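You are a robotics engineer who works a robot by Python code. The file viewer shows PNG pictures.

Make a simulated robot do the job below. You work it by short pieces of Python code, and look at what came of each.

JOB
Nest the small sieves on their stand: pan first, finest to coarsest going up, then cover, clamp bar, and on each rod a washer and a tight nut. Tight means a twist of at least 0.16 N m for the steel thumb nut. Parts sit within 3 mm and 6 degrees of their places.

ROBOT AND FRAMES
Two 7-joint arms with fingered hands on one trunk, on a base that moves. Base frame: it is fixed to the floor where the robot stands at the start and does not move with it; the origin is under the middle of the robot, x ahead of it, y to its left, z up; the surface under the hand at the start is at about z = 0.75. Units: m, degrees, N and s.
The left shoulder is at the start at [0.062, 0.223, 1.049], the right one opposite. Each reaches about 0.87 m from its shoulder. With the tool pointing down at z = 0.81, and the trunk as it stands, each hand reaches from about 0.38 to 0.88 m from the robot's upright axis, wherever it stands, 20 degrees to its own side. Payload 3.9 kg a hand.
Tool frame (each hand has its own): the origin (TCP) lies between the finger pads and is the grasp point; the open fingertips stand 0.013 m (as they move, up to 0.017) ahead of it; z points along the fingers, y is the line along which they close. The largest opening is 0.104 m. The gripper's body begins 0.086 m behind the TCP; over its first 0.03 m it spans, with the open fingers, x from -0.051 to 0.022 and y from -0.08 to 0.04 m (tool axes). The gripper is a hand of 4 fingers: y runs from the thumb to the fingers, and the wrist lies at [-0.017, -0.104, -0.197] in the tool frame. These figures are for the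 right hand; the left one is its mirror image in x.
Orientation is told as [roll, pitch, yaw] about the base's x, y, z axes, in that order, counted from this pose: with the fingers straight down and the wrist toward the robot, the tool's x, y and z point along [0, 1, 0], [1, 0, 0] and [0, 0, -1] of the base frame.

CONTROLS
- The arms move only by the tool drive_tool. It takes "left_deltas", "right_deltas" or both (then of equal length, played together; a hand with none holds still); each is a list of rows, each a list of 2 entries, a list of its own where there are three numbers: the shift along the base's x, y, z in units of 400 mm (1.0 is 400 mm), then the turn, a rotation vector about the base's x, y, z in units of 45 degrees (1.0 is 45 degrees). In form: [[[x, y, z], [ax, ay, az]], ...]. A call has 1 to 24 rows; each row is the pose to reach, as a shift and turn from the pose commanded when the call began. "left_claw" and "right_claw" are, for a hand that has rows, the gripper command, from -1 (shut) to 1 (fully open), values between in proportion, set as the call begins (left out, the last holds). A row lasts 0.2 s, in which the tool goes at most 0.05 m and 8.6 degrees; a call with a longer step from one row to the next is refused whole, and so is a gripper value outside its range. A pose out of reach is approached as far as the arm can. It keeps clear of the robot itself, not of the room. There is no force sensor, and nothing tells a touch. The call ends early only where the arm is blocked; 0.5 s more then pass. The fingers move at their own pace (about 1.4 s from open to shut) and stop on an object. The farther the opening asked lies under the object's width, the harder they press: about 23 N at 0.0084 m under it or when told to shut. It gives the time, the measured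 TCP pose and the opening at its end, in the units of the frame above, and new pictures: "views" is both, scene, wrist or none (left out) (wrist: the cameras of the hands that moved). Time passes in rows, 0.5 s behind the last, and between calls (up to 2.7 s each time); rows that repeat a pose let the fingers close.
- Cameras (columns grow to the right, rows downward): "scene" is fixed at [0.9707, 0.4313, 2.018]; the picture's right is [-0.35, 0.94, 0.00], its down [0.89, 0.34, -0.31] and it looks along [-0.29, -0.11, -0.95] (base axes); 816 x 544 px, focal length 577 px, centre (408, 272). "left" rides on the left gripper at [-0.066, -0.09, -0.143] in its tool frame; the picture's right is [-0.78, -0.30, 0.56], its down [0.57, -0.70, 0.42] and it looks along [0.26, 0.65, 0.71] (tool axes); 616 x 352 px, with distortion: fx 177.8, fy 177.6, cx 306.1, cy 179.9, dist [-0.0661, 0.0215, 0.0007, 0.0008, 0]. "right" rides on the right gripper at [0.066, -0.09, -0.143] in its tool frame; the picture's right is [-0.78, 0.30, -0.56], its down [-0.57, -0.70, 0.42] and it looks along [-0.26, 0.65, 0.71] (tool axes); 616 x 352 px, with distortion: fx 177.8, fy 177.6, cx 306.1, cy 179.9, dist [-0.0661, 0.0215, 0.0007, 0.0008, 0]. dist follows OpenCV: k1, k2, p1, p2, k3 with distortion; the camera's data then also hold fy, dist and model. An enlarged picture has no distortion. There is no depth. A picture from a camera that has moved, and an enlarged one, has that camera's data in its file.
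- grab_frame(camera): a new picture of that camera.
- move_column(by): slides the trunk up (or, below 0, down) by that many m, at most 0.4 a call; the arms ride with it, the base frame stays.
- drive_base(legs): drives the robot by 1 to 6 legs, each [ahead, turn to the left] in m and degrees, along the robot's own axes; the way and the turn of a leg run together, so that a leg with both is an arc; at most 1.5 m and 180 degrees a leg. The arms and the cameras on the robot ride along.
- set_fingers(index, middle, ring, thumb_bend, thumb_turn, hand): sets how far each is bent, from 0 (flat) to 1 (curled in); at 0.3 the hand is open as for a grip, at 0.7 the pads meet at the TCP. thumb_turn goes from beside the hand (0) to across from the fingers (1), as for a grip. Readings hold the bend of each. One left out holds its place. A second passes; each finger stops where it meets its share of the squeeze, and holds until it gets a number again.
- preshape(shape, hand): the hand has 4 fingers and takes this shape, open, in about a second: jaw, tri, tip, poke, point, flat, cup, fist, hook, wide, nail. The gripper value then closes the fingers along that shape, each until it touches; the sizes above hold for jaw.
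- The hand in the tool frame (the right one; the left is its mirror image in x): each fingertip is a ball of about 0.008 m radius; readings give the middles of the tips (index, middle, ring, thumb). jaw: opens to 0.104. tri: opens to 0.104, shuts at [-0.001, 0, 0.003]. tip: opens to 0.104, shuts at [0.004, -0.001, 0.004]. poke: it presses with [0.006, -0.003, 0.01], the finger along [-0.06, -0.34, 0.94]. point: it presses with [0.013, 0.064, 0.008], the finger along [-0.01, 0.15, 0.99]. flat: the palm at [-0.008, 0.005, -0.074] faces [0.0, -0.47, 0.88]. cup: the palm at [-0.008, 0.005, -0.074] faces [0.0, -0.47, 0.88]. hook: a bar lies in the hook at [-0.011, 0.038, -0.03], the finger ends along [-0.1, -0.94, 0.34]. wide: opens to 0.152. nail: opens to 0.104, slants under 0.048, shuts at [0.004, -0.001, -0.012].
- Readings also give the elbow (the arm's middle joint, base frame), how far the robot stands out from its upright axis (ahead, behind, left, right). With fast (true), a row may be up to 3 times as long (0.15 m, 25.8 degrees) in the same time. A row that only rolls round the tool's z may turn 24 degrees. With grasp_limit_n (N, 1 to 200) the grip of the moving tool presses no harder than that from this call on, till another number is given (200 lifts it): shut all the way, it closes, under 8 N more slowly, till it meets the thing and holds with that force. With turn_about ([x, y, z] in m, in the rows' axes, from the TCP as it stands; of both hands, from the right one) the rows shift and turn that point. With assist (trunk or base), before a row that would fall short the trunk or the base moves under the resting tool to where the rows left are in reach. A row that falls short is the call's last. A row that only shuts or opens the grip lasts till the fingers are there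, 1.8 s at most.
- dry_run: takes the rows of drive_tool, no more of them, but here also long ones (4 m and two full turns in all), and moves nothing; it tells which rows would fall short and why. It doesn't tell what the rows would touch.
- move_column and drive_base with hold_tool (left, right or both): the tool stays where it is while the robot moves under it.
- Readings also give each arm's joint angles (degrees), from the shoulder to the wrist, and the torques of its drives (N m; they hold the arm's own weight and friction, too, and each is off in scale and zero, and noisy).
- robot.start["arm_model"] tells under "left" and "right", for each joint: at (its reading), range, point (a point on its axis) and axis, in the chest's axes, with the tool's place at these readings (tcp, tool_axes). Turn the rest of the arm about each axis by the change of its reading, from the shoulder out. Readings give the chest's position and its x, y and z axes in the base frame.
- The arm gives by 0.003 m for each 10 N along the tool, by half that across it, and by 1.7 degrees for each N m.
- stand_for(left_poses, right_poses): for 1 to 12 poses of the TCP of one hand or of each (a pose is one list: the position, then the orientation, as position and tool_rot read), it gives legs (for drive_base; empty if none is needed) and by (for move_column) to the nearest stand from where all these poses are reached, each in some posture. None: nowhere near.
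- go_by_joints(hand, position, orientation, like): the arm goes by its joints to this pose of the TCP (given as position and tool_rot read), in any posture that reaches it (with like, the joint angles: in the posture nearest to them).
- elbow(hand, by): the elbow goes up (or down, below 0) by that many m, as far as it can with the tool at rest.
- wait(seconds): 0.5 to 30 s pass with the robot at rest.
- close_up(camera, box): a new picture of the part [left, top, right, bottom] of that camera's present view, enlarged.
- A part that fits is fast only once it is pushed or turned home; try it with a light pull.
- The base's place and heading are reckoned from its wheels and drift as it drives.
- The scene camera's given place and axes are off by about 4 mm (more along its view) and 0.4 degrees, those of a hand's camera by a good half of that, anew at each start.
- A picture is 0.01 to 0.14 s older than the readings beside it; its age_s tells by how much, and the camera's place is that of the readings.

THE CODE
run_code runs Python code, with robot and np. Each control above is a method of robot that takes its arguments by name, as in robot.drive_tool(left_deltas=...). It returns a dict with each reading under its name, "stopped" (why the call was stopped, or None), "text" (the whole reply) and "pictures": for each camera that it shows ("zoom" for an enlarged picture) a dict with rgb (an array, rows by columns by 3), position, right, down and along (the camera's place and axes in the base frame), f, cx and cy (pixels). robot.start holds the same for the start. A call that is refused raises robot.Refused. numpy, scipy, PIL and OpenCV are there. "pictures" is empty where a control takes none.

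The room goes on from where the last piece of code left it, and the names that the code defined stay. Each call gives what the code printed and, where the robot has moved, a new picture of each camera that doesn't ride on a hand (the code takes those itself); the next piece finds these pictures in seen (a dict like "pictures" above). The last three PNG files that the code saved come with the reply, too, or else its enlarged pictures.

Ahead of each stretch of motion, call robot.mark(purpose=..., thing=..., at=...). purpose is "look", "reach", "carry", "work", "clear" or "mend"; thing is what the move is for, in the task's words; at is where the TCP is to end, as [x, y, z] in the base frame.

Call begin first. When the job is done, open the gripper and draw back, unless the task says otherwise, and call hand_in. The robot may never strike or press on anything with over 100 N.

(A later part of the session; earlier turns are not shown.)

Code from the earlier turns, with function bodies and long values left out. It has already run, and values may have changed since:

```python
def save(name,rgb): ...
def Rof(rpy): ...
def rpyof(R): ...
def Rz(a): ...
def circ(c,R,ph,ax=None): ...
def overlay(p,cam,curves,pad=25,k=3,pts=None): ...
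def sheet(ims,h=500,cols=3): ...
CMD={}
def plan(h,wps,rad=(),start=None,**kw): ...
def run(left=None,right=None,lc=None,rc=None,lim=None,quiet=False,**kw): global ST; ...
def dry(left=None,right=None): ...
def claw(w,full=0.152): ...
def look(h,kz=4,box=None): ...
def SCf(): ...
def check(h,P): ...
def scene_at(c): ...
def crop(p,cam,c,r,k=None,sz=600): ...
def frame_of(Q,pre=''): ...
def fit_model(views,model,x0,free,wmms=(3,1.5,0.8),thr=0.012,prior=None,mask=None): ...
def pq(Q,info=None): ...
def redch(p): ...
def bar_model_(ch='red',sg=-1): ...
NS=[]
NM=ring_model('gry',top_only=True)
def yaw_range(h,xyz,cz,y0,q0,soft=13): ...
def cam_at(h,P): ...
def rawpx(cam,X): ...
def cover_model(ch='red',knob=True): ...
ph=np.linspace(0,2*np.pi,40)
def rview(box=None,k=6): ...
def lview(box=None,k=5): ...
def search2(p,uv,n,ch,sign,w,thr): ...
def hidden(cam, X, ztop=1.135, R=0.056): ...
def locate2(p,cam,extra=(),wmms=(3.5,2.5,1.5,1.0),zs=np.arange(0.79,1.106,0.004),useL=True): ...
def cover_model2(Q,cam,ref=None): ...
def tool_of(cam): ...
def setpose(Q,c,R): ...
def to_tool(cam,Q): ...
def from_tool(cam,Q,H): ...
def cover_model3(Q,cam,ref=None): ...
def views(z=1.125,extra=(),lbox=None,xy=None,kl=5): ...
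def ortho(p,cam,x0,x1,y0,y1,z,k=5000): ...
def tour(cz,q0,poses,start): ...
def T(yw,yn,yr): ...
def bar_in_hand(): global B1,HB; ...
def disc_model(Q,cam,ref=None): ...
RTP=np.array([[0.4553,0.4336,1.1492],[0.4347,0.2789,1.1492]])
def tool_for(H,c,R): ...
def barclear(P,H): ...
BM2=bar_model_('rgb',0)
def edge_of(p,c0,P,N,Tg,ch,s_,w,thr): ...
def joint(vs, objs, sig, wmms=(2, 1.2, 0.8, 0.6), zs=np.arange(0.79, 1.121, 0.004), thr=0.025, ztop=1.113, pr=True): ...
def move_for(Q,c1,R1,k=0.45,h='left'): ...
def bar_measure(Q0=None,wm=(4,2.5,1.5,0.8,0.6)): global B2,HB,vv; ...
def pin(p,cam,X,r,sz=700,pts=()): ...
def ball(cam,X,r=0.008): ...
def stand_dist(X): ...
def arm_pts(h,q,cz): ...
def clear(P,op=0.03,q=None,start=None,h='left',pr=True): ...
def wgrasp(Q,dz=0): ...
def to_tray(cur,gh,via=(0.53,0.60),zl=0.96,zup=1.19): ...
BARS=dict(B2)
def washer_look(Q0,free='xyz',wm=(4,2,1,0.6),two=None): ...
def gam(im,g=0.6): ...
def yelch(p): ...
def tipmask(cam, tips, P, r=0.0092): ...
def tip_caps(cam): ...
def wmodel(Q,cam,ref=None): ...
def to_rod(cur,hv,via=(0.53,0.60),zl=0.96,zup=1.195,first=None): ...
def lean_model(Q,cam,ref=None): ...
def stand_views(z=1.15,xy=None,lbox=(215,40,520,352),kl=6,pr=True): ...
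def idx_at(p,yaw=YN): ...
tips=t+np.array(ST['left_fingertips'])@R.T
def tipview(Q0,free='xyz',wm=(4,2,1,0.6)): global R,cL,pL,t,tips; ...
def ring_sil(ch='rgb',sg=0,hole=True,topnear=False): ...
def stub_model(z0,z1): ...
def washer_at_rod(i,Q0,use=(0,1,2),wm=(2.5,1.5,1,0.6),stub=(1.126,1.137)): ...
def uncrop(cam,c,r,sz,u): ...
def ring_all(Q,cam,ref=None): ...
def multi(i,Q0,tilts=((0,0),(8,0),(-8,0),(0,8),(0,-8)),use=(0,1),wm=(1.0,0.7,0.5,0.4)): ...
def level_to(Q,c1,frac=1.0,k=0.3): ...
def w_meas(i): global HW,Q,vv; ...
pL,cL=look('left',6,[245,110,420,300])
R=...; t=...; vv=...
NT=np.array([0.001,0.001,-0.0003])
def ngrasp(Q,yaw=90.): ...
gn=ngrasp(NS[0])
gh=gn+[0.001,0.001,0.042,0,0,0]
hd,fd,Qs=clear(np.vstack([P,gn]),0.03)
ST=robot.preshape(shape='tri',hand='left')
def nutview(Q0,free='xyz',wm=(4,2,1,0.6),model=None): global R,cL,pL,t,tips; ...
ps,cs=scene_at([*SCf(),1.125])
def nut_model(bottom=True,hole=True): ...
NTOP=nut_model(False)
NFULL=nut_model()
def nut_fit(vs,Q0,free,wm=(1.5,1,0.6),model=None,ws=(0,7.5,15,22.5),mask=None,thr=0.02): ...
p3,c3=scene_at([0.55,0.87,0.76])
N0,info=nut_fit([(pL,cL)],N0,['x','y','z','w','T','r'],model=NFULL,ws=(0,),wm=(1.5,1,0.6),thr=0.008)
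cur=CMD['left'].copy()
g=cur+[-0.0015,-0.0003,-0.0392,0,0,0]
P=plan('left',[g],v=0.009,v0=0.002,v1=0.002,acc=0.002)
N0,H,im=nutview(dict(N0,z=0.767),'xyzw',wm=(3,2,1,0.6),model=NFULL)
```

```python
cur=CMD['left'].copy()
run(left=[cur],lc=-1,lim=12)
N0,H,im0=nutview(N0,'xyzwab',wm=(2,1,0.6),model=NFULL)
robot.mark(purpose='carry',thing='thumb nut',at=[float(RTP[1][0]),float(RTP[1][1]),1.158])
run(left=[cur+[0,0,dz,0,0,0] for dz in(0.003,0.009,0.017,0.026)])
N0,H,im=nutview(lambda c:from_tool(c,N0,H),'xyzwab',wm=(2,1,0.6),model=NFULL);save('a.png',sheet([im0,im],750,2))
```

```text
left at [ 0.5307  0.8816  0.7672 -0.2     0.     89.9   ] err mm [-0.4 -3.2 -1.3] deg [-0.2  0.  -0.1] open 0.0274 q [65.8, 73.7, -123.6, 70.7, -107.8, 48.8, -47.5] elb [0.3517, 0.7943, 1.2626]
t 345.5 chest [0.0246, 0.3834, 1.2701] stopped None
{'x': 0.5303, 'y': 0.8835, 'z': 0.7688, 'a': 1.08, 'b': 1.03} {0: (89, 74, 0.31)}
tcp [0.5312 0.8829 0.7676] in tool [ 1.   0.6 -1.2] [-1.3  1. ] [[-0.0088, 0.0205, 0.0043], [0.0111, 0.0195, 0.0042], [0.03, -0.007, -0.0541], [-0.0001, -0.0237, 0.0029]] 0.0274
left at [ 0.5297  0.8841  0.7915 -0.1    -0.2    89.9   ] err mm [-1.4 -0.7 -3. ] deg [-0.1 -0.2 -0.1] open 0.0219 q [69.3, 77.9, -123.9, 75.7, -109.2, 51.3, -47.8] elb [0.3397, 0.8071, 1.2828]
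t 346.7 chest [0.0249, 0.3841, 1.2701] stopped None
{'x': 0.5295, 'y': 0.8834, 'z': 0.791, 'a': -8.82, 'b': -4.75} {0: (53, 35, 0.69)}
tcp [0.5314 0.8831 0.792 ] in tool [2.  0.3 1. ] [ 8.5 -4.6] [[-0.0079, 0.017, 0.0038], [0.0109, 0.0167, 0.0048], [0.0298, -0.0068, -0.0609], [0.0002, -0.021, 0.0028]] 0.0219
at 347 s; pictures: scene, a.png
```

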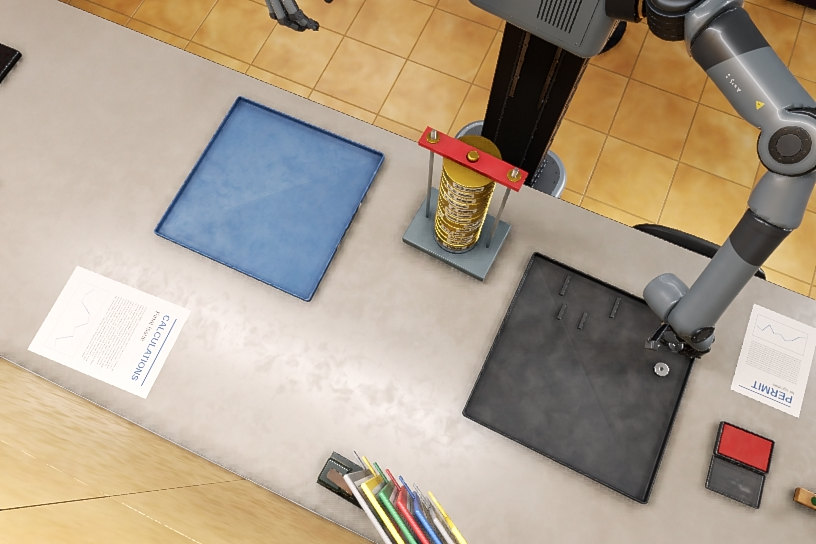

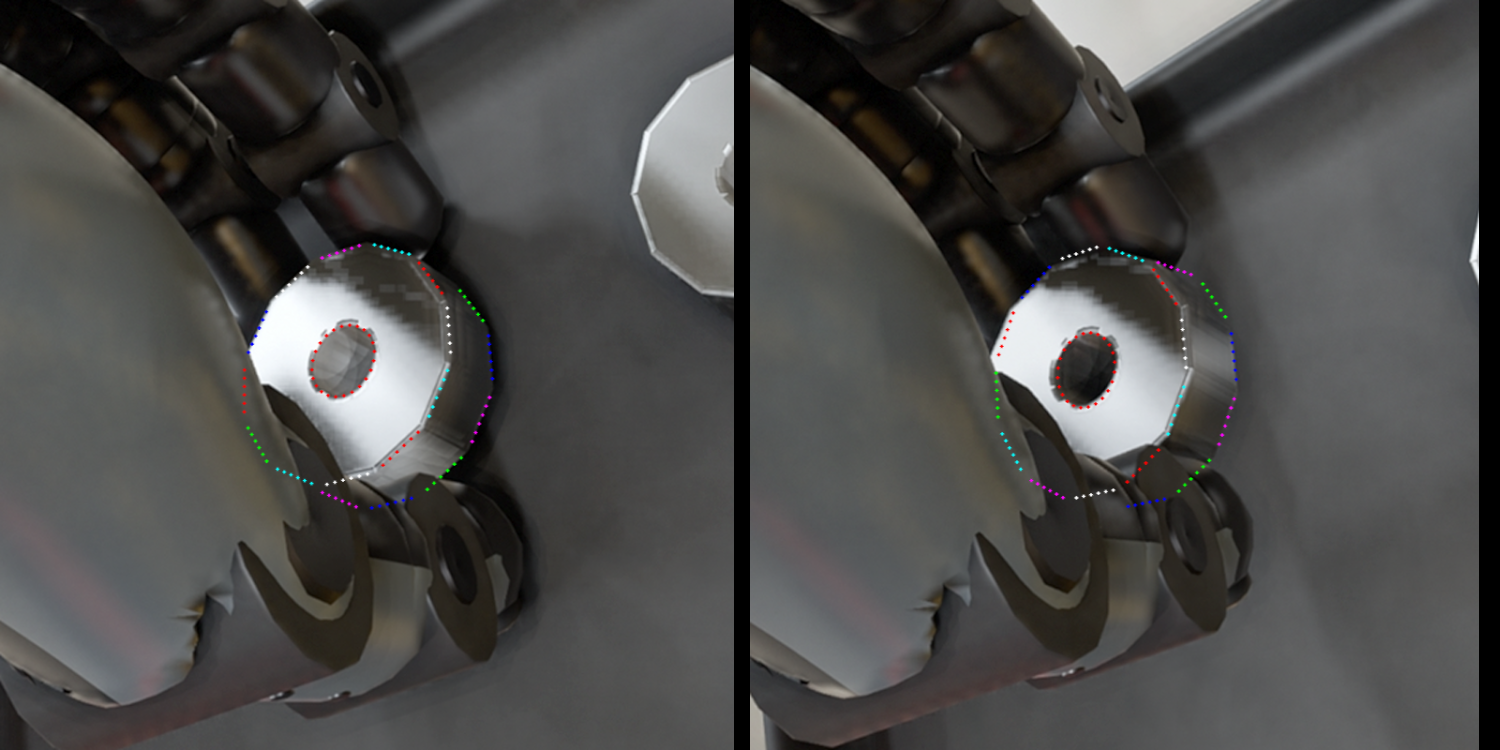

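```python
TP=tip_caps(cL);best=[]
for dz in(-0.001,0.001,0.003):
    for a,b in((0,0),(-5,0),(0,5),(0,-5)):
        c=t+R@[0.001+0.45*(dz+0.001),0.0006+0.63*(dz+0.001)-0.0015,dz]
        Q,info=fit_model([(pL,cL)],NFULL,dict(N0,x=c[0],y=c[1],z=c[2],a=np.radians(a),b=np.radians(b),w=np.radians(10)),'xyzwab',wmms=(1.5,1,0.6,0.4),thr=0.012,mask=lambda vi,P:tipmask(cL,TP,P,0.0085));best.append((info[0][1],info,Q))
best.sort(key=lambda b:-b[0])
for n,info,Q in best[:4]: print(info,(1000*to_tool(cL,Q)[0]).round(1),np.degrees([Q['a'],Q['b'],Q['w']]).round(1))
N0=best[0][2];H=to_tool(cL,N0);ps,cs=scene_at(frame_of(N0)[0])
save('a.png',sheet([gam(overlay(pL,cL,[np.vstack([m[0] for m in NFULL(N0,cL)])],pad=70,k=None),0.7),gam(crop(ps,cs,frame_of(N0)[0],0.04,sz=750),0.7)],750,2))
```

```text
{0: (61, 51, 0.31)} [ 1.1 -0.8 -1.1] [ 0.2  0.8 12.7]
{0: (61, 51, 0.32)} [ 1.1 -0.8 -1.1] [ 0.2  0.8 12.7]
{0: (61, 51, 0.31)} [ 1.1 -0.8 -1.1] [ 0.2  0.8 12.7]
{0: (59, 50, 0.3)} [ 1.1 -0.7 -1. ] [ 0.   0.6 12.4]
at 347 s; pictures: a.png
```

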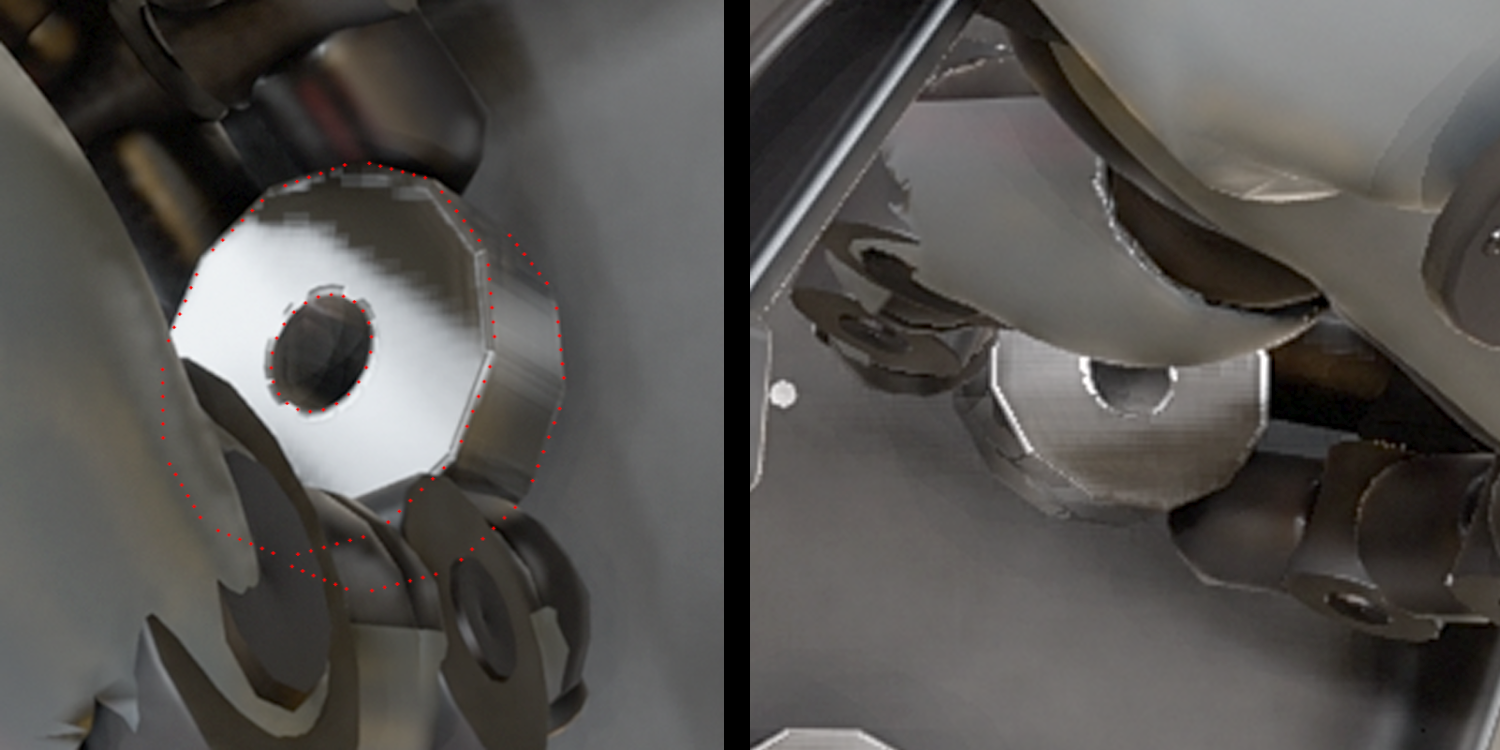

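```python
HN=H;cur=CMD['left'].copy()
hv=np.r_[np.array([*RTP[1][:2],1.1492+0.017])-Rof([0,0,90])@HN[0],0,0,90]+[0,0.002,0.003,0,0,0];print(hv)
P=plan('left',[np.r_[cur[0]+0.005,cur[1]-0.02,0.93,0,0,90],[0.55,0.52,1.19,0,0,90],np.r_[hv[:2],1.192,hv[3:]],hv],[(0.07,0.1),(0.12,0.08),(0.05,0.018)],v0=0.008,v1=0.004,acc=0.01,v=0.049)
hd,fd,Qs=clear(P,0.025);check('left',P);assert len(P)<=24 and min(hd[:-3])>15
run(left=P);print(ST['left_fingertips'])
def nut_at_rod(i,use=(0,1),wm=(1.5,1,0.6,0.4),free='xyzwab',stub=(1.129,1.140),starts=((0,0,0),),zc=1.16):
    global vv,NQ,HN
    vv=stand_views(zc,RTP[i][:2],pr=False);cL=vv[0][1];Q0=from_tool(cL,NQ,HN);TP=tip_caps(cL)[:2]+tip_caps(cL)[3:];vs=[vv[k] for k in use];best=None
    print('predicted',np.round(1000*(frame_of(Q0)[0]-RTP[i]),1),np.degrees([Q0['a'],Q0['b']]).round(1))
    for d in starts:
        Q,info=fit_model(vs,NFULL,dict(Q0,x=Q0['x']+d[0],y=Q0['y']+d[1],z=Q0['z']+d[2]),free,wmms=wm,thr=0.015,mask=lambda vi,P:tipmask(vs[vi][1],TP,P,0.0085));n=sum(v[1] for v in info.values())
        if best is None or n>best[0]: best=(n,Q,info)
    NQ=best[1];pq({k:NQ[k] for k in 'xyzabw'},best[2]);HN=to_tool(cL,NQ);c,Rq=frame_of(NQ)
    try: S,info=fit_model(vv[:2],stub_model(*stub),dict(x=RTP[i][0],y=RTP[i][1]),'xy',wmms=(1.2,0.8),thr=0.02);print('rod seen off by',np.round(1000*(np.array([S['x'],S['y']])-RTP[i][:2]),2),info)
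    except Exception: pass
    print('bottom - rod top',np.round(1000*(c-Rq[:,2]*NQ['T']-RTP[i]),1),'in tool',(1000*HN[0]).round(1),np.degrees(HN[1][:2,2]).round(1))
    save('a.png',sheet([gam(overlay(p,cam,[np.vstack([m[0] for m in NFULL(NQ,cam)]),circ(RTP[i],0.003,ph)[0],circ([*RTP[i][:2],1.127],0.0118,ph)[0]],pad=40,k=None),0.8) for p,cam in vv],600,3))
NQ=N0;nut_at_rod(1)
```

```text
[ 0.4358  0.2817  1.1681  0.      0.     90.    ]
rows 21 hand [279, 270, 259, 243, 218, 189, 161, 140, 128, 121, 121, 108, 83, 70, 39, 25, 34, 33, 24, 19, 12] forearm 200 200 margin 7(j6) [ 134.   24. -115.   83.  -47.  102.  -18.]
left at [ 0.4352  0.28    1.1643 -0.1    -0.2    89.9   ] err mm [-0.6 -1.7 -3.8] deg [-0.1 -0.2 -0.1] open 0.0212 q [130.5, 24.5, -111.6, 82.4, -50.7, 103.6, -16.2] elb [0.3616, 0.4914, 1.4769]
t 351.3 chest [0.0248, 0.3841, 1.2711] stopped None
[[-0.0079, 0.017, 0.0038], [0.0109, 0.0167, 0.0048], [0.0307, -0.0048, -0.064], [0.0002, -0.021, 0.0028]]
predicted [-0.5 -0.2 16.1] [0.3 0.6]
{'x': 0.4335, 'y': 0.2795, 'z': 1.1634, 'a': -0.94, 'b': 3.11, 'w': 11.93} {0: (59, 36, 0.76), 1: (83, 77, 0.53)}
rod seen off by [-0.66  0.1 ] {0: (12, 10, 0.58), 1: (17, 10, 0.85)}
bottom - rod top [-1.   0.   4.3] in tool [1.8 0.  0.8] [0.9 3.4]
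at 351 s; pictures: scene, a.png
```

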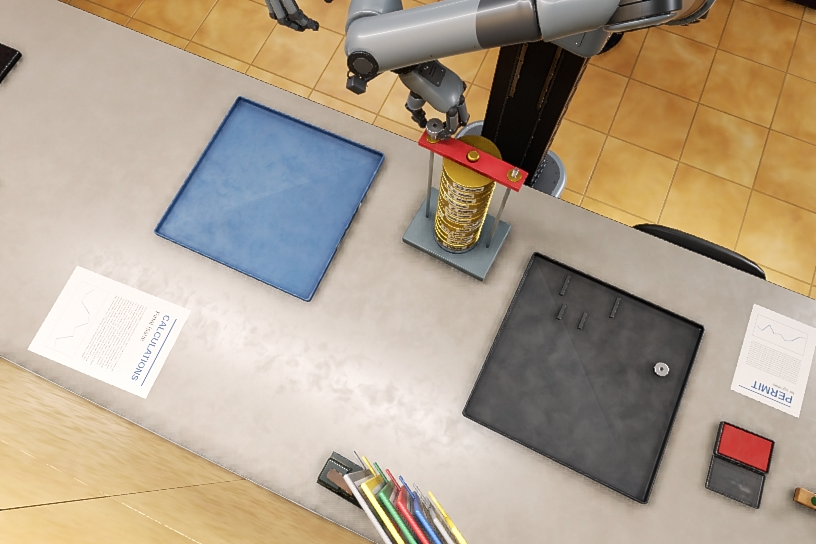

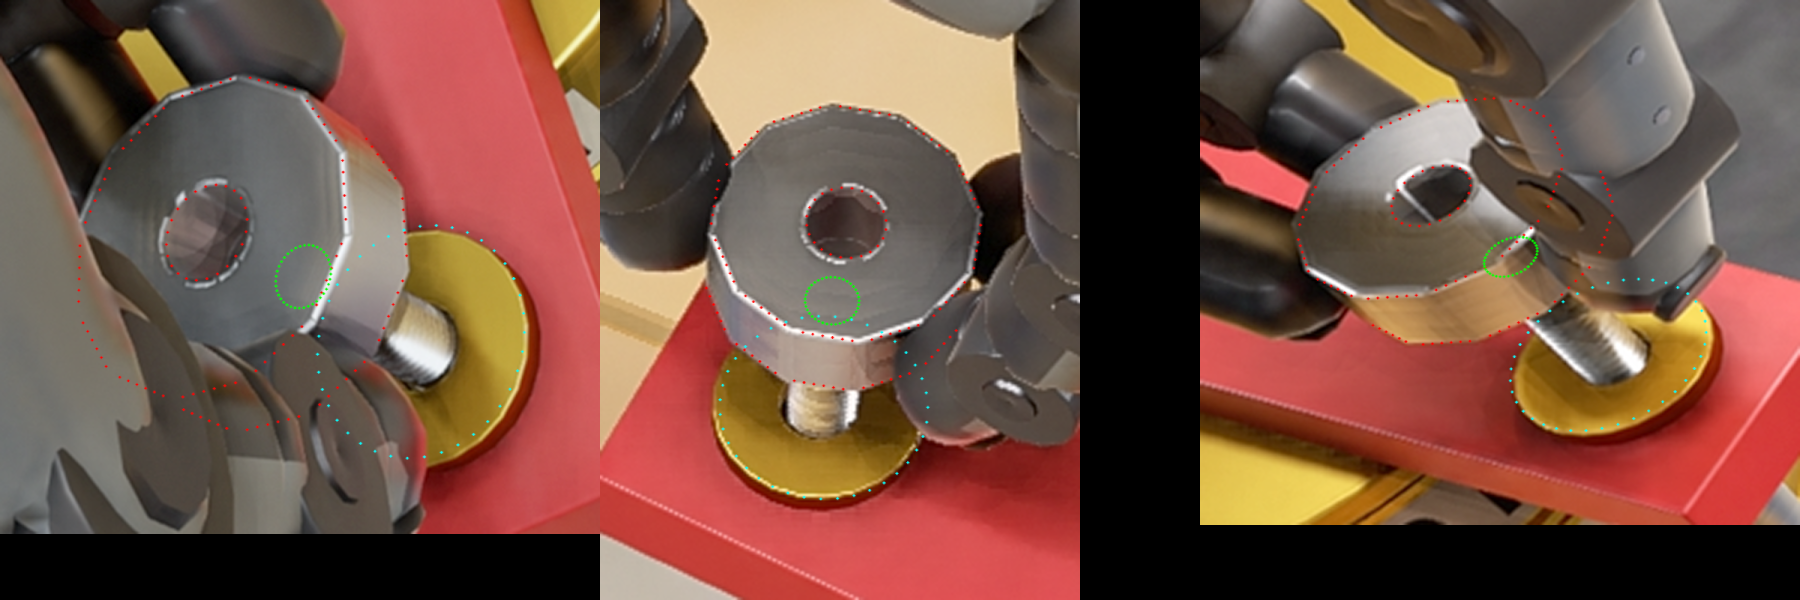

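```python
def masked(model,TP,r=0.0085):
    def m(Q,cam,ref=None):
        base=model(ref or Q,cam);cur=model(Q,cam,ref);o=[]
        for b,c_ in zip(base,cur):
            ok=tipmask(cam,TP,b[0],r);ok=ok if ok.sum()>2 else np.zeros(len(ok),bool)
            if ok.any(): o.append((c_[0][ok],c_[1][ok],c_[2][ok],c_[3],c_[4]))
        return o
    return m
WAS=[dict(x=r[0],y=r[1],z=1.1268,R=0.0119,r=0.0043,T=0.003,a=0.,b=0.) for r in RTP]
def wash_outer(Q,cam,ref=None): return ring_all(Q,cam,ref)[:3]
def nut_joint(i,Q0,use=(0,1,2),free='xyzwab',wm=(1.2,0.8,0.5)):
    global vv,NQ,HN
    TP=tip_caps(vv[0][1]);TP=TP[:2]+TP[3:]
    (NQ,WAS[i],_),vv=joint(vv,[(masked(NFULL,TP),Q0,free,use,1),(wash_outer,WAS[i],'xyz',use,0.7),(BM2,BARS,'',(0,2),0.4)],[(0.0007,0.001),None,(0.0007,0.001)],wmms=wm,thr=0.018)
    pq({k:NQ[k] for k in 'xyzabw'});HN=to_tool(vv[0][1],NQ);c,Rq=frame_of(NQ)
    print('bottom - rod top',np.round(1000*(c-Rq[:,2]*NQ['T']-RTP[i]),1),'washer',np.round(1000*(frame_of(WAS[i])[0]-RTP[i]),1),'in tool',(1000*HN[0]).round(1),np.degrees(HN[1][:2,2]).round(1))
    save('a.png',sheet([gam(overlay(p,cam,[np.vstack([m[0] for m in NFULL(NQ,cam)]),np.vstack([m[0] for m in stub_model(1.128,1.148)(dict(x=RTP[i][0],y=RTP[i][1]),cam)]),wash_outer(WAS[i],cam)[1][0]],pad=40,k=None),0.8) for p,cam in vv],600,3))
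nut_joint(1,dict(NQ,b=0.02,a=0.,z=1.1642,x=0.434,y=0.2791))
```

```text
{(0, 0): (56, 47, 0.35), (0, 1): (82, 78, 0.29), (0, 2): (67, 61, 0.46), (1, 0): (82, 78, 0.37), (1, 1): (91, 81, 0.51), (1, 2): (109, 102, 0.26), (2, 0): (160, 127, 0.39), (2, 2): (108, 88, 0.29)} {0: ([-0.1, 0.2, -0.4], [0.0, 0.01, -0.01], [('R', 42)]), 2: ([0.2, 0.1, -0.2], [0.01, 0.01, 0.01], [('R', 54)])}
{'x': 0.4336, 'y': 0.2793, 'z': 1.1635, 'a': 0.73, 'b': 0.5, 'w': 11.49} 
bottom - rod top [-1.2  0.3  4.3] washer [ -0.2  -0.7 -22.7] in tool [ 1.6 -0.4  0.4] [-0.8  0.8]
at 351 s; pictures: a.png
```

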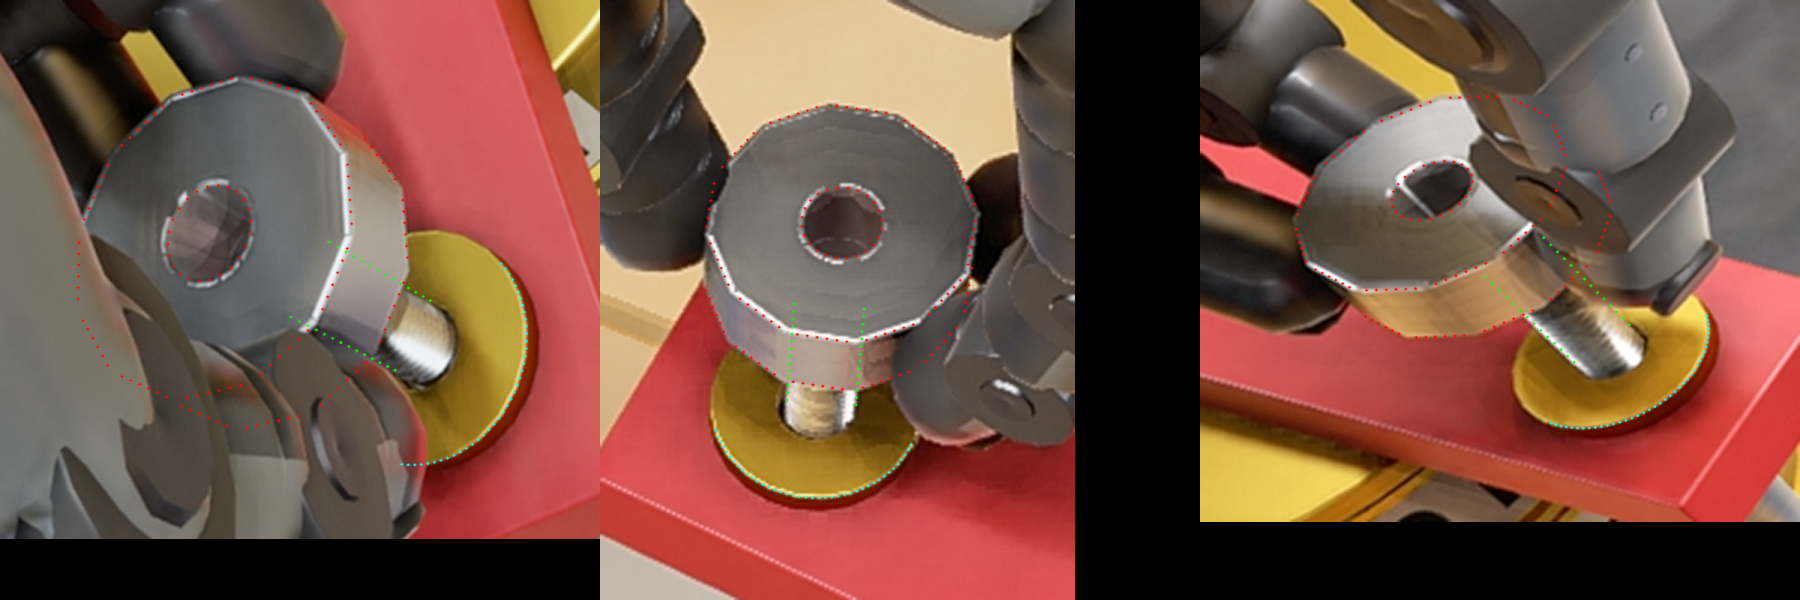

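```python
RTP[1,:2]=[0.4344,0.27865];cur=CMD['left'].copy();a=cur+[0.0008,-0.0003,0,0,0,0];tq0=ST['left_joint torques']
run(left=[a+[0,0,dz,0,0,0] for dz in(-0.001,-0.003,-0.005,-0.0072)]);print(tq0,ST['left_joint torques'],ST['left_fingertips'])
def nut_look(i,zc=1.155,Q0=None,**kw):
    global vv
    vv=stand_views(zc,RTP[i][:2],pr=False);Q0=Q0 or from_tool(vv[0][1],NQ,HN);print('predicted',np.round(1000*(frame_of(Q0)[0]-RTP[i]),1));nut_joint(i,Q0,**kw)
nut_look(1)
```

```text
left at [ 0.4371  0.2814  1.1576 -0.1    -0.2    89.9   ] err mm [ 0.5  0.  -3.3] deg [-0.1 -0.2 -0.1] open 0.0212 q [129.8, 24.2, -111.8, 82.5, -51.1, 102.9, -15.9] elb [0.3651, 0.4925, 1.476]
t 352.4 chest [0.0249, 0.3837, 1.2711] stopped None
[13.01, 8.64, 6.12, -4.47, 0.47, 0.72, -0.09] [13.23, 8.75, 5.91, -4.41, 0.43, 0.84, -0.06] [[-0.0079, 0.017, 0.0038], [0.0109, 0.0167, 0.0048], [0.0307, -0.0048, -0.064], [0.0002, -0.021, 0.0028]]
predicted [0.7 0.4 7.4]
{(0, 0): (59, 47, 0.33), (0, 1): (82, 74, 0.36), (0, 2): (67, 65, 0.44), (1, 0): (77, 65, 0.4), (1, 1): (78, 69, 0.49), (1, 2): (97, 90, 0.27), (2, 0): (142, 116, 0.27), (2, 2): (120, 93, 0.42)} {0: ([0.1, 0.1, -0.3], [0.01, 0.03, 0.02], [('R', 32)]), 2: ([0.1, 0.1, -0.2], [0.0, -0.0, -0.0], [('R', 57)])}
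{'x': 0.435, 'y': 0.2791, 'z': 1.1561, 'a': 0.68, 'b': 0.57, 'w': 11.08} 
bottom - rod top [ 0.4  0.4 -3.1] washer [  0.1  -0.4 -22.7] in tool [ 1.7 -0.4  0.5] [-0.8  0.8]
at 352 s; pictures: scene, a.png
```

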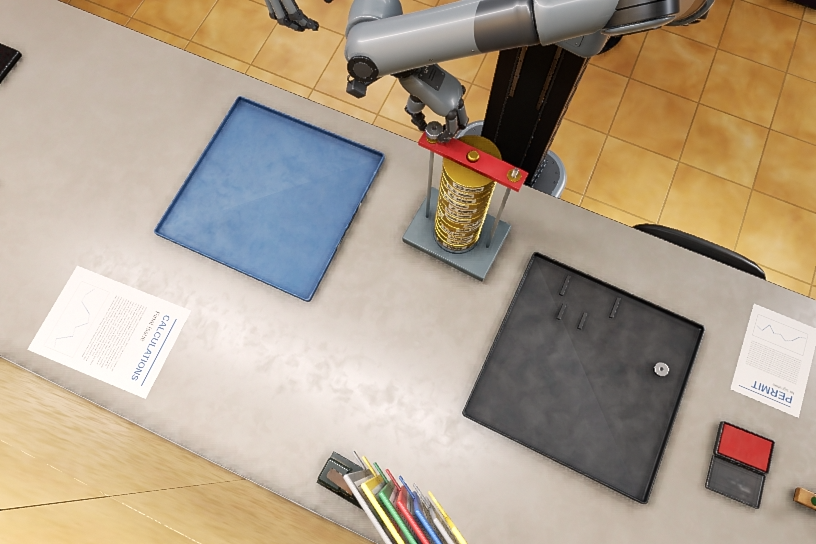

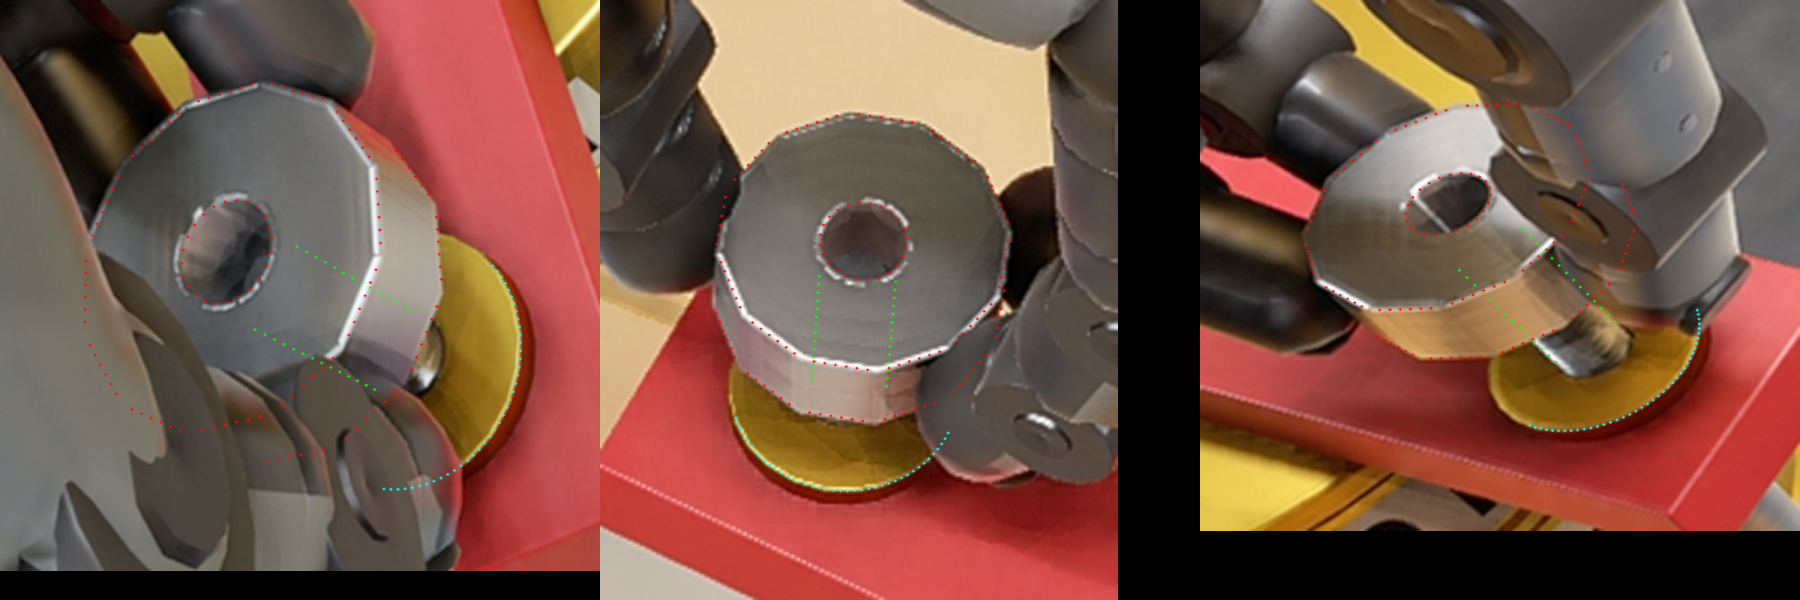

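```python
a=CMD['left']+[-0.0004,-0.0004,0,0,0,0];tq0=np.array(ST['left_joint torques'])
for k in range(1,7):
    run(left=[a+[0,0,-0.003*k+0.0015,0,0,0],a+[0,0,-0.003*k,0,0,0]],quiet=True);tq=np.array(ST['left_joint torques']);e=1000*(np.array(ST['left_position'])-CMD['left'][:3]);print(k,e.round(1),(tq-tq0).round(2))
    if (tq-tq0)[[0,1]].sum()-(tq-tq0)[3]<-2.0 or e[2]>-1.2: break
nut_look(1,zc=1.145)
```

```text
1 [-0.1 -1.6 -2.7] [-0.14 -0.9   0.04 -0.43  0.01 -0.14  0.02]
2 [-1.  -0.2 -2.1] [ 0.67 -0.25  0.45 -0.24  0.2  -0.02  0.02]
3 [-0.7 -2.5 -3.2] [ 0.06 -0.66 -0.26 -0.65 -0.31 -0.28  0.08]
4 [-0.6 -1.8 -1.5] [-1.26 -0.95 -0.54  0.6   0.07 -0.35 -0.11]
predicted [ 0.4  0.  -2.2]
{(0, 0): (62, 58, 0.38), (0, 1): (87, 83, 0.29), (0, 2): (81, 75, 0.41), (1, 0): (60, 53, 0.34), (1, 1): (73, 60, 0.45), (1, 2): (60, 51, 0.26), (2, 0): (147, 119, 0.26), (2, 2): (98, 76, 0.36)} {0: ([0.0, 0.1, -0.4], [0.02, 0.01, 0.01], [('R', 35)]), 2: ([0.0, 0.1, -0.7], [0.03, -0.01, -0.01], [('R', 57)])}
{'x': 0.4343, 'y': 0.2785, 'z': 1.1473, 'a': 0.06, 'b': 0.13, 'w': 9.61} 
bottom - rod top [ -0.1  -0.1 -11.9] washer [  0.   -0.5 -22.7] in tool [ 2.1 -0.6 -0.1] [-0.2  0.4]
at 356 s; pictures: scene, a.png
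```

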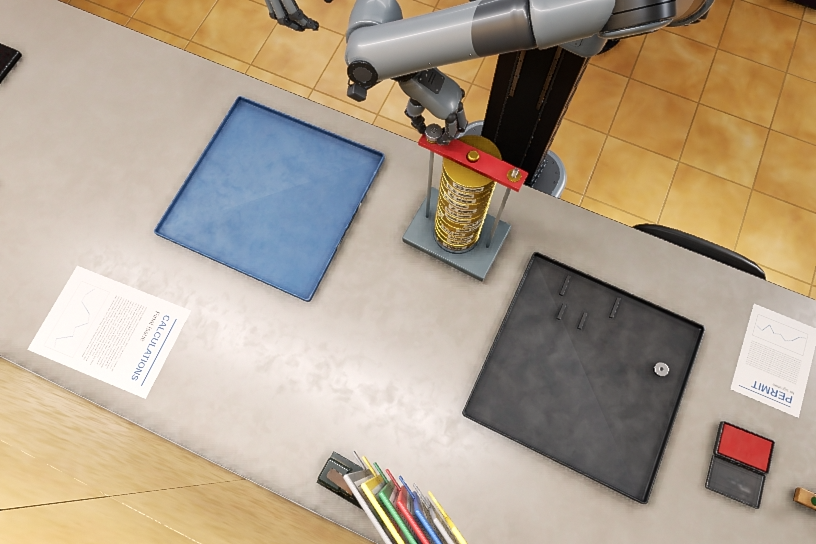

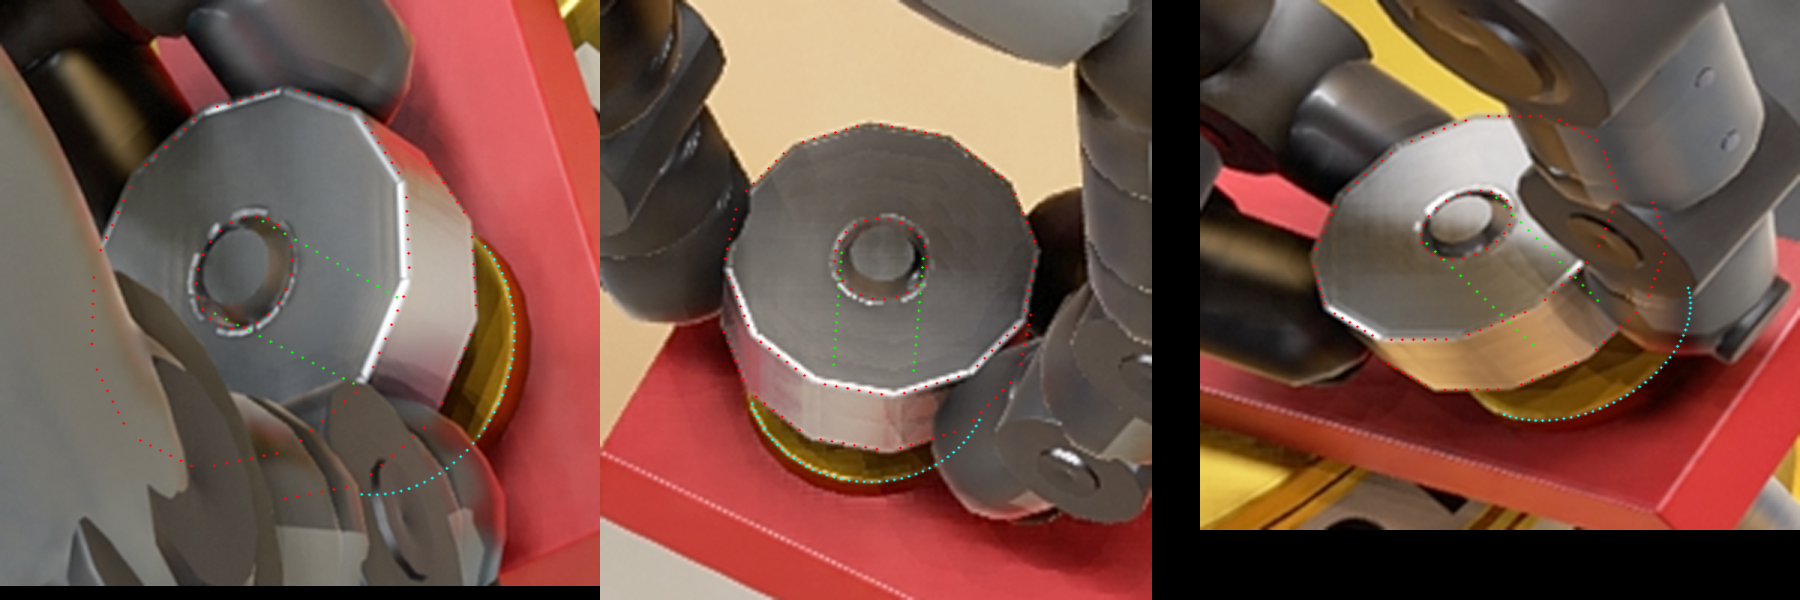

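```python
print([l for l in ST['text'].split('\n') if 'allow' in l])
def screw_rows(start,axis_xy_cmd,yaws,dz):
    # commanded poses that turn the tool about a vertical axis
    o=[];R0=Rof(start[3:]);p0=start[:3];c=np.r_[axis_xy_cmd,0]
    for d,z in zip(yaws,dz):
        Rr=Rz(d);p=c+Rr@(p0*[1,1,0]-c)+[0,0,p0[2]+z];r=rpyof(Rr@R0);r[2]+=360*np.round((start[5]+d-r[2])/360);o.append(np.r_[p,r])
    return np.array(o)
cur=CMD['left'].copy();AX=cur[:2]+(Rof(cur[3:])@HN[0])[:2];print(AX,cur)
for end in(-130,-150,-170):
    P=screw_rows(cur,AX,np.linspace(0,end,15)[1:],np.linspace(0,-0.0005,15)[1:]);hd,fd,Qs=clear(P,0.025);dry(left=P)
P2=screw_rows(cur,AX,np.linspace(0,170,15)[1:],np.zeros(14));hd,fd,Qs=clear(P2,0.025);dry(left=P2)
```

```text
["left joints allow a turn about the tool's z of: [160.0, -200.0]"]
[0.4341 0.2804] [ 0.4362  0.281   1.1489  0.      0.     90.    ]
rows 14 hand [7, 7, 7, 7, 7, 8, 8, 8, 8, 9, 9, 9, 10, 10] forearm 183 194 margin 15(j6) [ 124.   61. -102.  122.  -93.   49. -117.]
every row is in reach
left fingertips at the last pose, as now bent (base frame): [[0.439, 0.26, 1.142], [0.453, 0.274, 1.142], [0.448, 0.303, 1.21], [0.416, 0.29, 1.143]]
rows 14 hand [7, 7, 7, 7, 7, 8, 8, 8, 9, 9, 9, 10, 10, 10] forearm 174 174 margin 15(j6) [ 116.   66. -100.  121.  -82.   40. -150.]
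every row is in reach
left fingertips at the last pose, as now bent (base frame): [[0.433, 0.259, 1.142], [0.45, 0.268, 1.142], [0.455, 0.297, 1.21], [0.421, 0.295, 1.143]]
rows 14 hand [7, 7, 7, 7, 8, 8, 8, 9, 9, 9, 10, 10, 10, 9] forearm 152 152 margin -12(j7) [ 100.   67.  -88.  116.  -70.   43. -184.]
left hand would fall short: row 14 (row 14: joint 7 at its end (1 is at the shoulder); short by 0.001 m and 5.0 degrees; another posture of the arm reaches the last pose; with assist the robot looks for a place from which the rows are in reach)
left fingertips at the last pose, as now bent (base frame): [[0.426, 0.261, 1.142], [0.445, 0.263, 1.142], [0.46, 0.288, 1.21], [0.428, 0.298, 1.143]]
rows 14 hand [7, 7, 7, 7, 7, 8, 8, 8, 9, 9, 9, 10, 9, 9] forearm 117 117 margin 10(j3) [ 138.   57. -137.  119.   -1.   30.  102.]
every row is in reach
left fingertips at the last pose, as now bent (base frame): [[0.42, 0.264, 1.143], [0.439, 0.26, 1.143], [0.462, 0.278, 1.21], [0.435, 0.299, 1.143]]
at 356 s; pictures: scene
```

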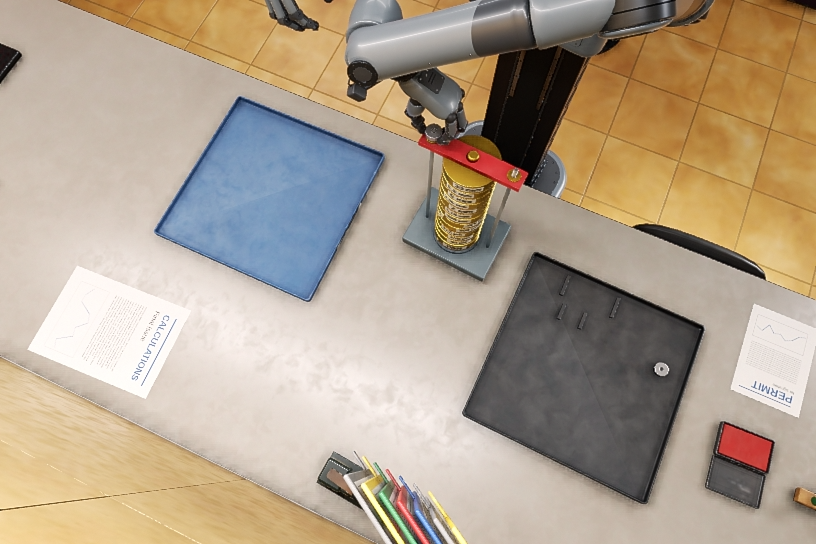

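```python
def prof(total,vmax=18,acc=6):
    T=abs(total);n=1
    while True:
        s=np.minimum(np.minimum(acc*np.arange(1,n+1),acc*np.arange(n,0,-1)),vmax)
        if s.sum()>=T: return np.sign(total)*np.cumsum(s*T/s.sum())
        n+=1
d=prof(-145,12,4);P=screw_rows(cur,AX,d,d/360*0.00125+0.0003);print(len(P))
robot.mark(purpose='work',thing='thumb nut',at=list(map(float,P[-1][:3])))
try: run(left=P)
except robot.Refused as e: print('refused',e)
print(ST['left_joint torques'],ST['left_fingertips'])
```

```text
15
left at [  0.4328   0.2758   1.1475   0.2     -0.4    -55.2   ] err mm [ 0.1 -2.8 -1.2] deg [ 0.2 -0.4 -0.2] open 0.021 q [118.7, 64.8, -100.4, 121.3, -86.4, 41.5, -140.3] elb [0.3685, 0.6982, 1.4512]
t 359.0 chest [0.0252, 0.3844, 1.2699] stopped None
[10.29, 2.4, 7.66, -2.61, 0.69, -0.52, -0.08] [[-0.0085, 0.0162, 0.004], [0.0109, 0.0167, 0.0048], [0.0307, -0.0048, -0.064], [-0.0003, -0.0212, 0.002]]
at 359 s; pictures: scene
```

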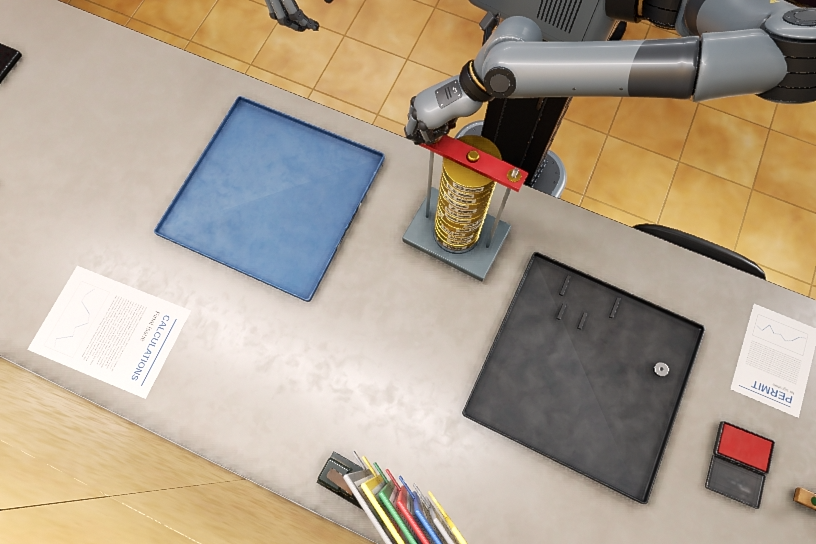

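```python
def nut_z(i,z0,w0=None,use=(0,2),show_=True,dzs=(0,),tilt=False):
    global vv,NQ,HN
    vv=stand_views(1.14,RTP[i][:2],pr=False);TP=tip_caps(vv[0][1]);TP=TP[:2]+TP[3:];vs=[vv[k] for k in use];best=None
    for dz in dzs:
        Q0=dict(NQ,x=RTP[i][0],y=RTP[i][1],z=z0+dz,a=0.,b=0.,w=0. if w0 is None else np.radians(w0))
        Q,info=nut_fit(vs,Q0,'xyzw' if len(use)>1 else 'zw',wm=(1.5,1,0.6,0.4),model=NFULL,ws=(0,7.5,15,22.5) if w0 is None else (0,),mask=lambda vi,P:tipmask(vs[vi][1],TP,P,0.0085),thr=0.015);n=sum(v[1] for v in info.values())
        if best is None or n>best[0]: best=(n,Q,info)
    NQ=best[1];HN=to_tool(vv[0][1],NQ);print('nut top z %.4f gap %.1f mm'%(NQ['z'],1000*(NQ['z']-0.010-1.1265)),'off',np.round(1000*(frame_of(NQ)[0]-RTP[i])[:2],1),'w %.1f'%(np.degrees(NQ['w'])%30),best[2],'in tool',(1000*HN[0]).round(1))
    if show_: save('a.png',sheet([gam(overlay(p,cam,[np.vstack([m[0] for m in NFULL(NQ,cam)]),circ(RTP[i],0.003,ph)[0],wash_outer(WAS[i],cam)[1][0]],pad=40,k=None),0.8) for p,cam in vv],600,3))
nut_z(1,1.1468,dzs=(0,-0.0015))
```

```text
nut top z 1.1472 gap 10.7 mm off [-0.1  0. ] w 16.1 {0: (58, 45, 0.54), 1: (84, 79, 0.39)} in tool [3.2 0.3 0.6]
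at 359 s; pictures: a.png
```

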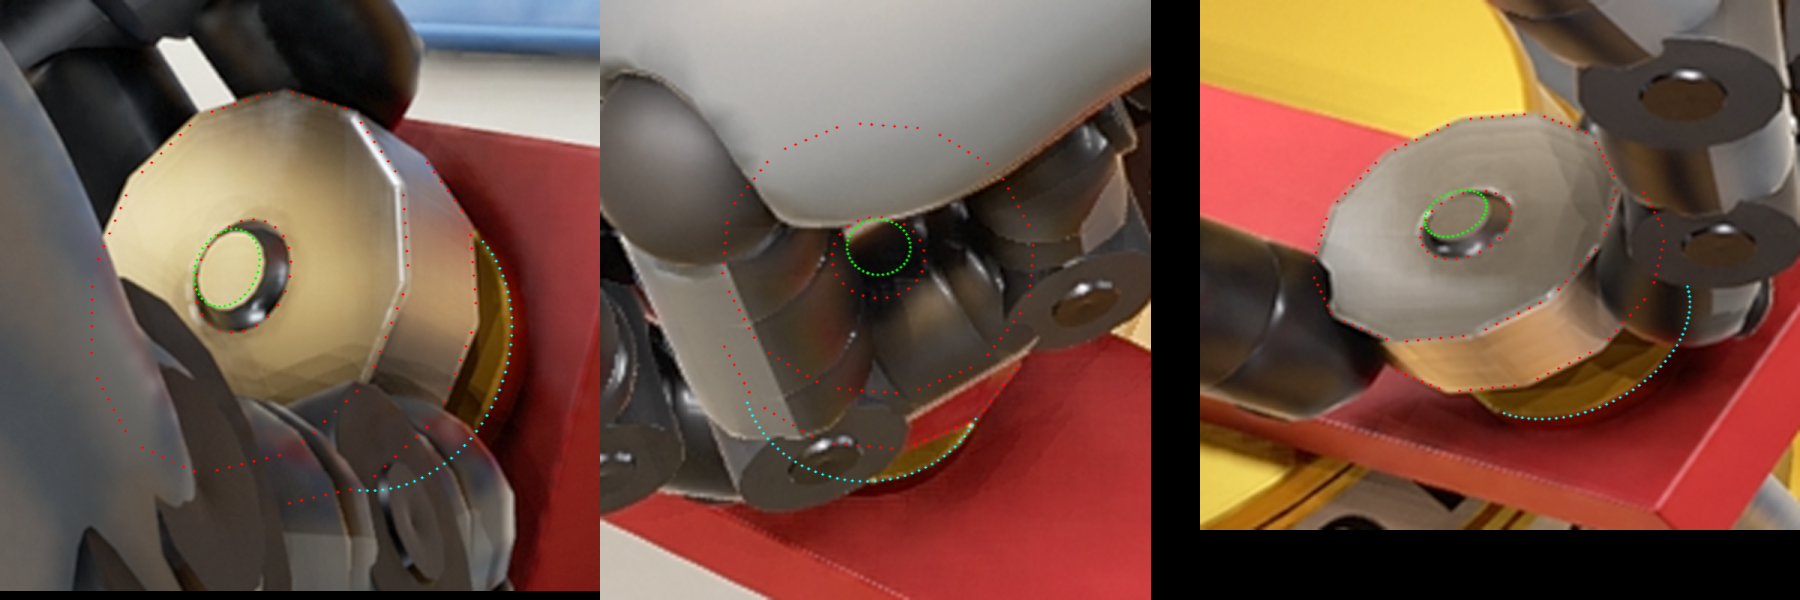

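```python
AXC={1:np.array([0.4349,0.2803])};NC=np.array([0.0011,-0.0005,0.]);YLO,YHI=-58.,260.
def npose(i,yaw,ztop,dz=0.0005): return np.r_[np.r_[AXC[i],ztop+dz+0.002]-Rof([0,0,yaw])@NC,0,0,yaw]
def swing(i,y1,z0,z1,dz=0.0005,vmax=22,acc=6):
    cur=CMD['left'].copy();d=prof(y1-cur[5],vmax,acc);f=d/d[-1];P=np.array([npose(i,cur[5]+a,z0+(z1-z0)*b,dz) for a,b in zip(d,f)])
    e=cur-npose(i,cur[5],z0,dz);return P+np.outer(np.clip(1-2.5*f,0,1),e)
ZN=1.1470;P=swing(1,YHI,ZN,ZN);print(len(P));hd,fd,Qs=clear(P,0.03);check('left',P)
robot.mark(purpose='work',thing='thumb nut',at=list(map(float,P[-1][:3])))
run(left=P,lc=claw(0.042,0.104));print(ST['left_fingertips'])
nut_z(1,ZN,use=(0,2))
```

```text
18
rows 18 hand [12, 13, 12, 13, 12, 12, 12, 12, 12, 12, 12, 13, 14, 13, 12, 12, 12, 12] forearm 118 118 margin 10(j3) [ 138.   57. -137.  118.   -2.   30.  103.]
Traceback (most recent call last):
  File "code185", line 6, in <module>
    ZN=1.1470;P=swing(1,YHI,ZN,ZN);print(len(P));hd,fd,Qs=clear(P,0.03);check('left',P)
                                                                        ~~~~~^^^^^^^^^^
  File "code66", line 20, in check
    d=robot.dry_run(**{h+'_deltas':rows_of(CMD[h],P[np.linspace(0,len(P)-1,min(24,len(P))).round().astype(int)])});assert 'every row is in reach' in d['text'],d['text']
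                                                                                                                          ^^^^^^^^^^^^^^^^^^^^^^^^^^^^^^^^^^^^
AssertionError: left hand would fall short: row 11, 12, 13, 14, 15, 16, 17, 18 (row 11: joint 7 at its end (1 is at the shoulder); short by 0.0 m and 143.0 degrees; another posture of the arm reaches the last pose; with assist the robot looks for a place from which the rows are in reach)
left fingertips at the last pose, as now bent (base frame): [[0.422, 0.264, 1.143], [0.441, 0.26, 1.143], [0.464, 0.278, 1.211], [0.437, 0.299, 1.145]]
at 359 s; pictures: scene
```

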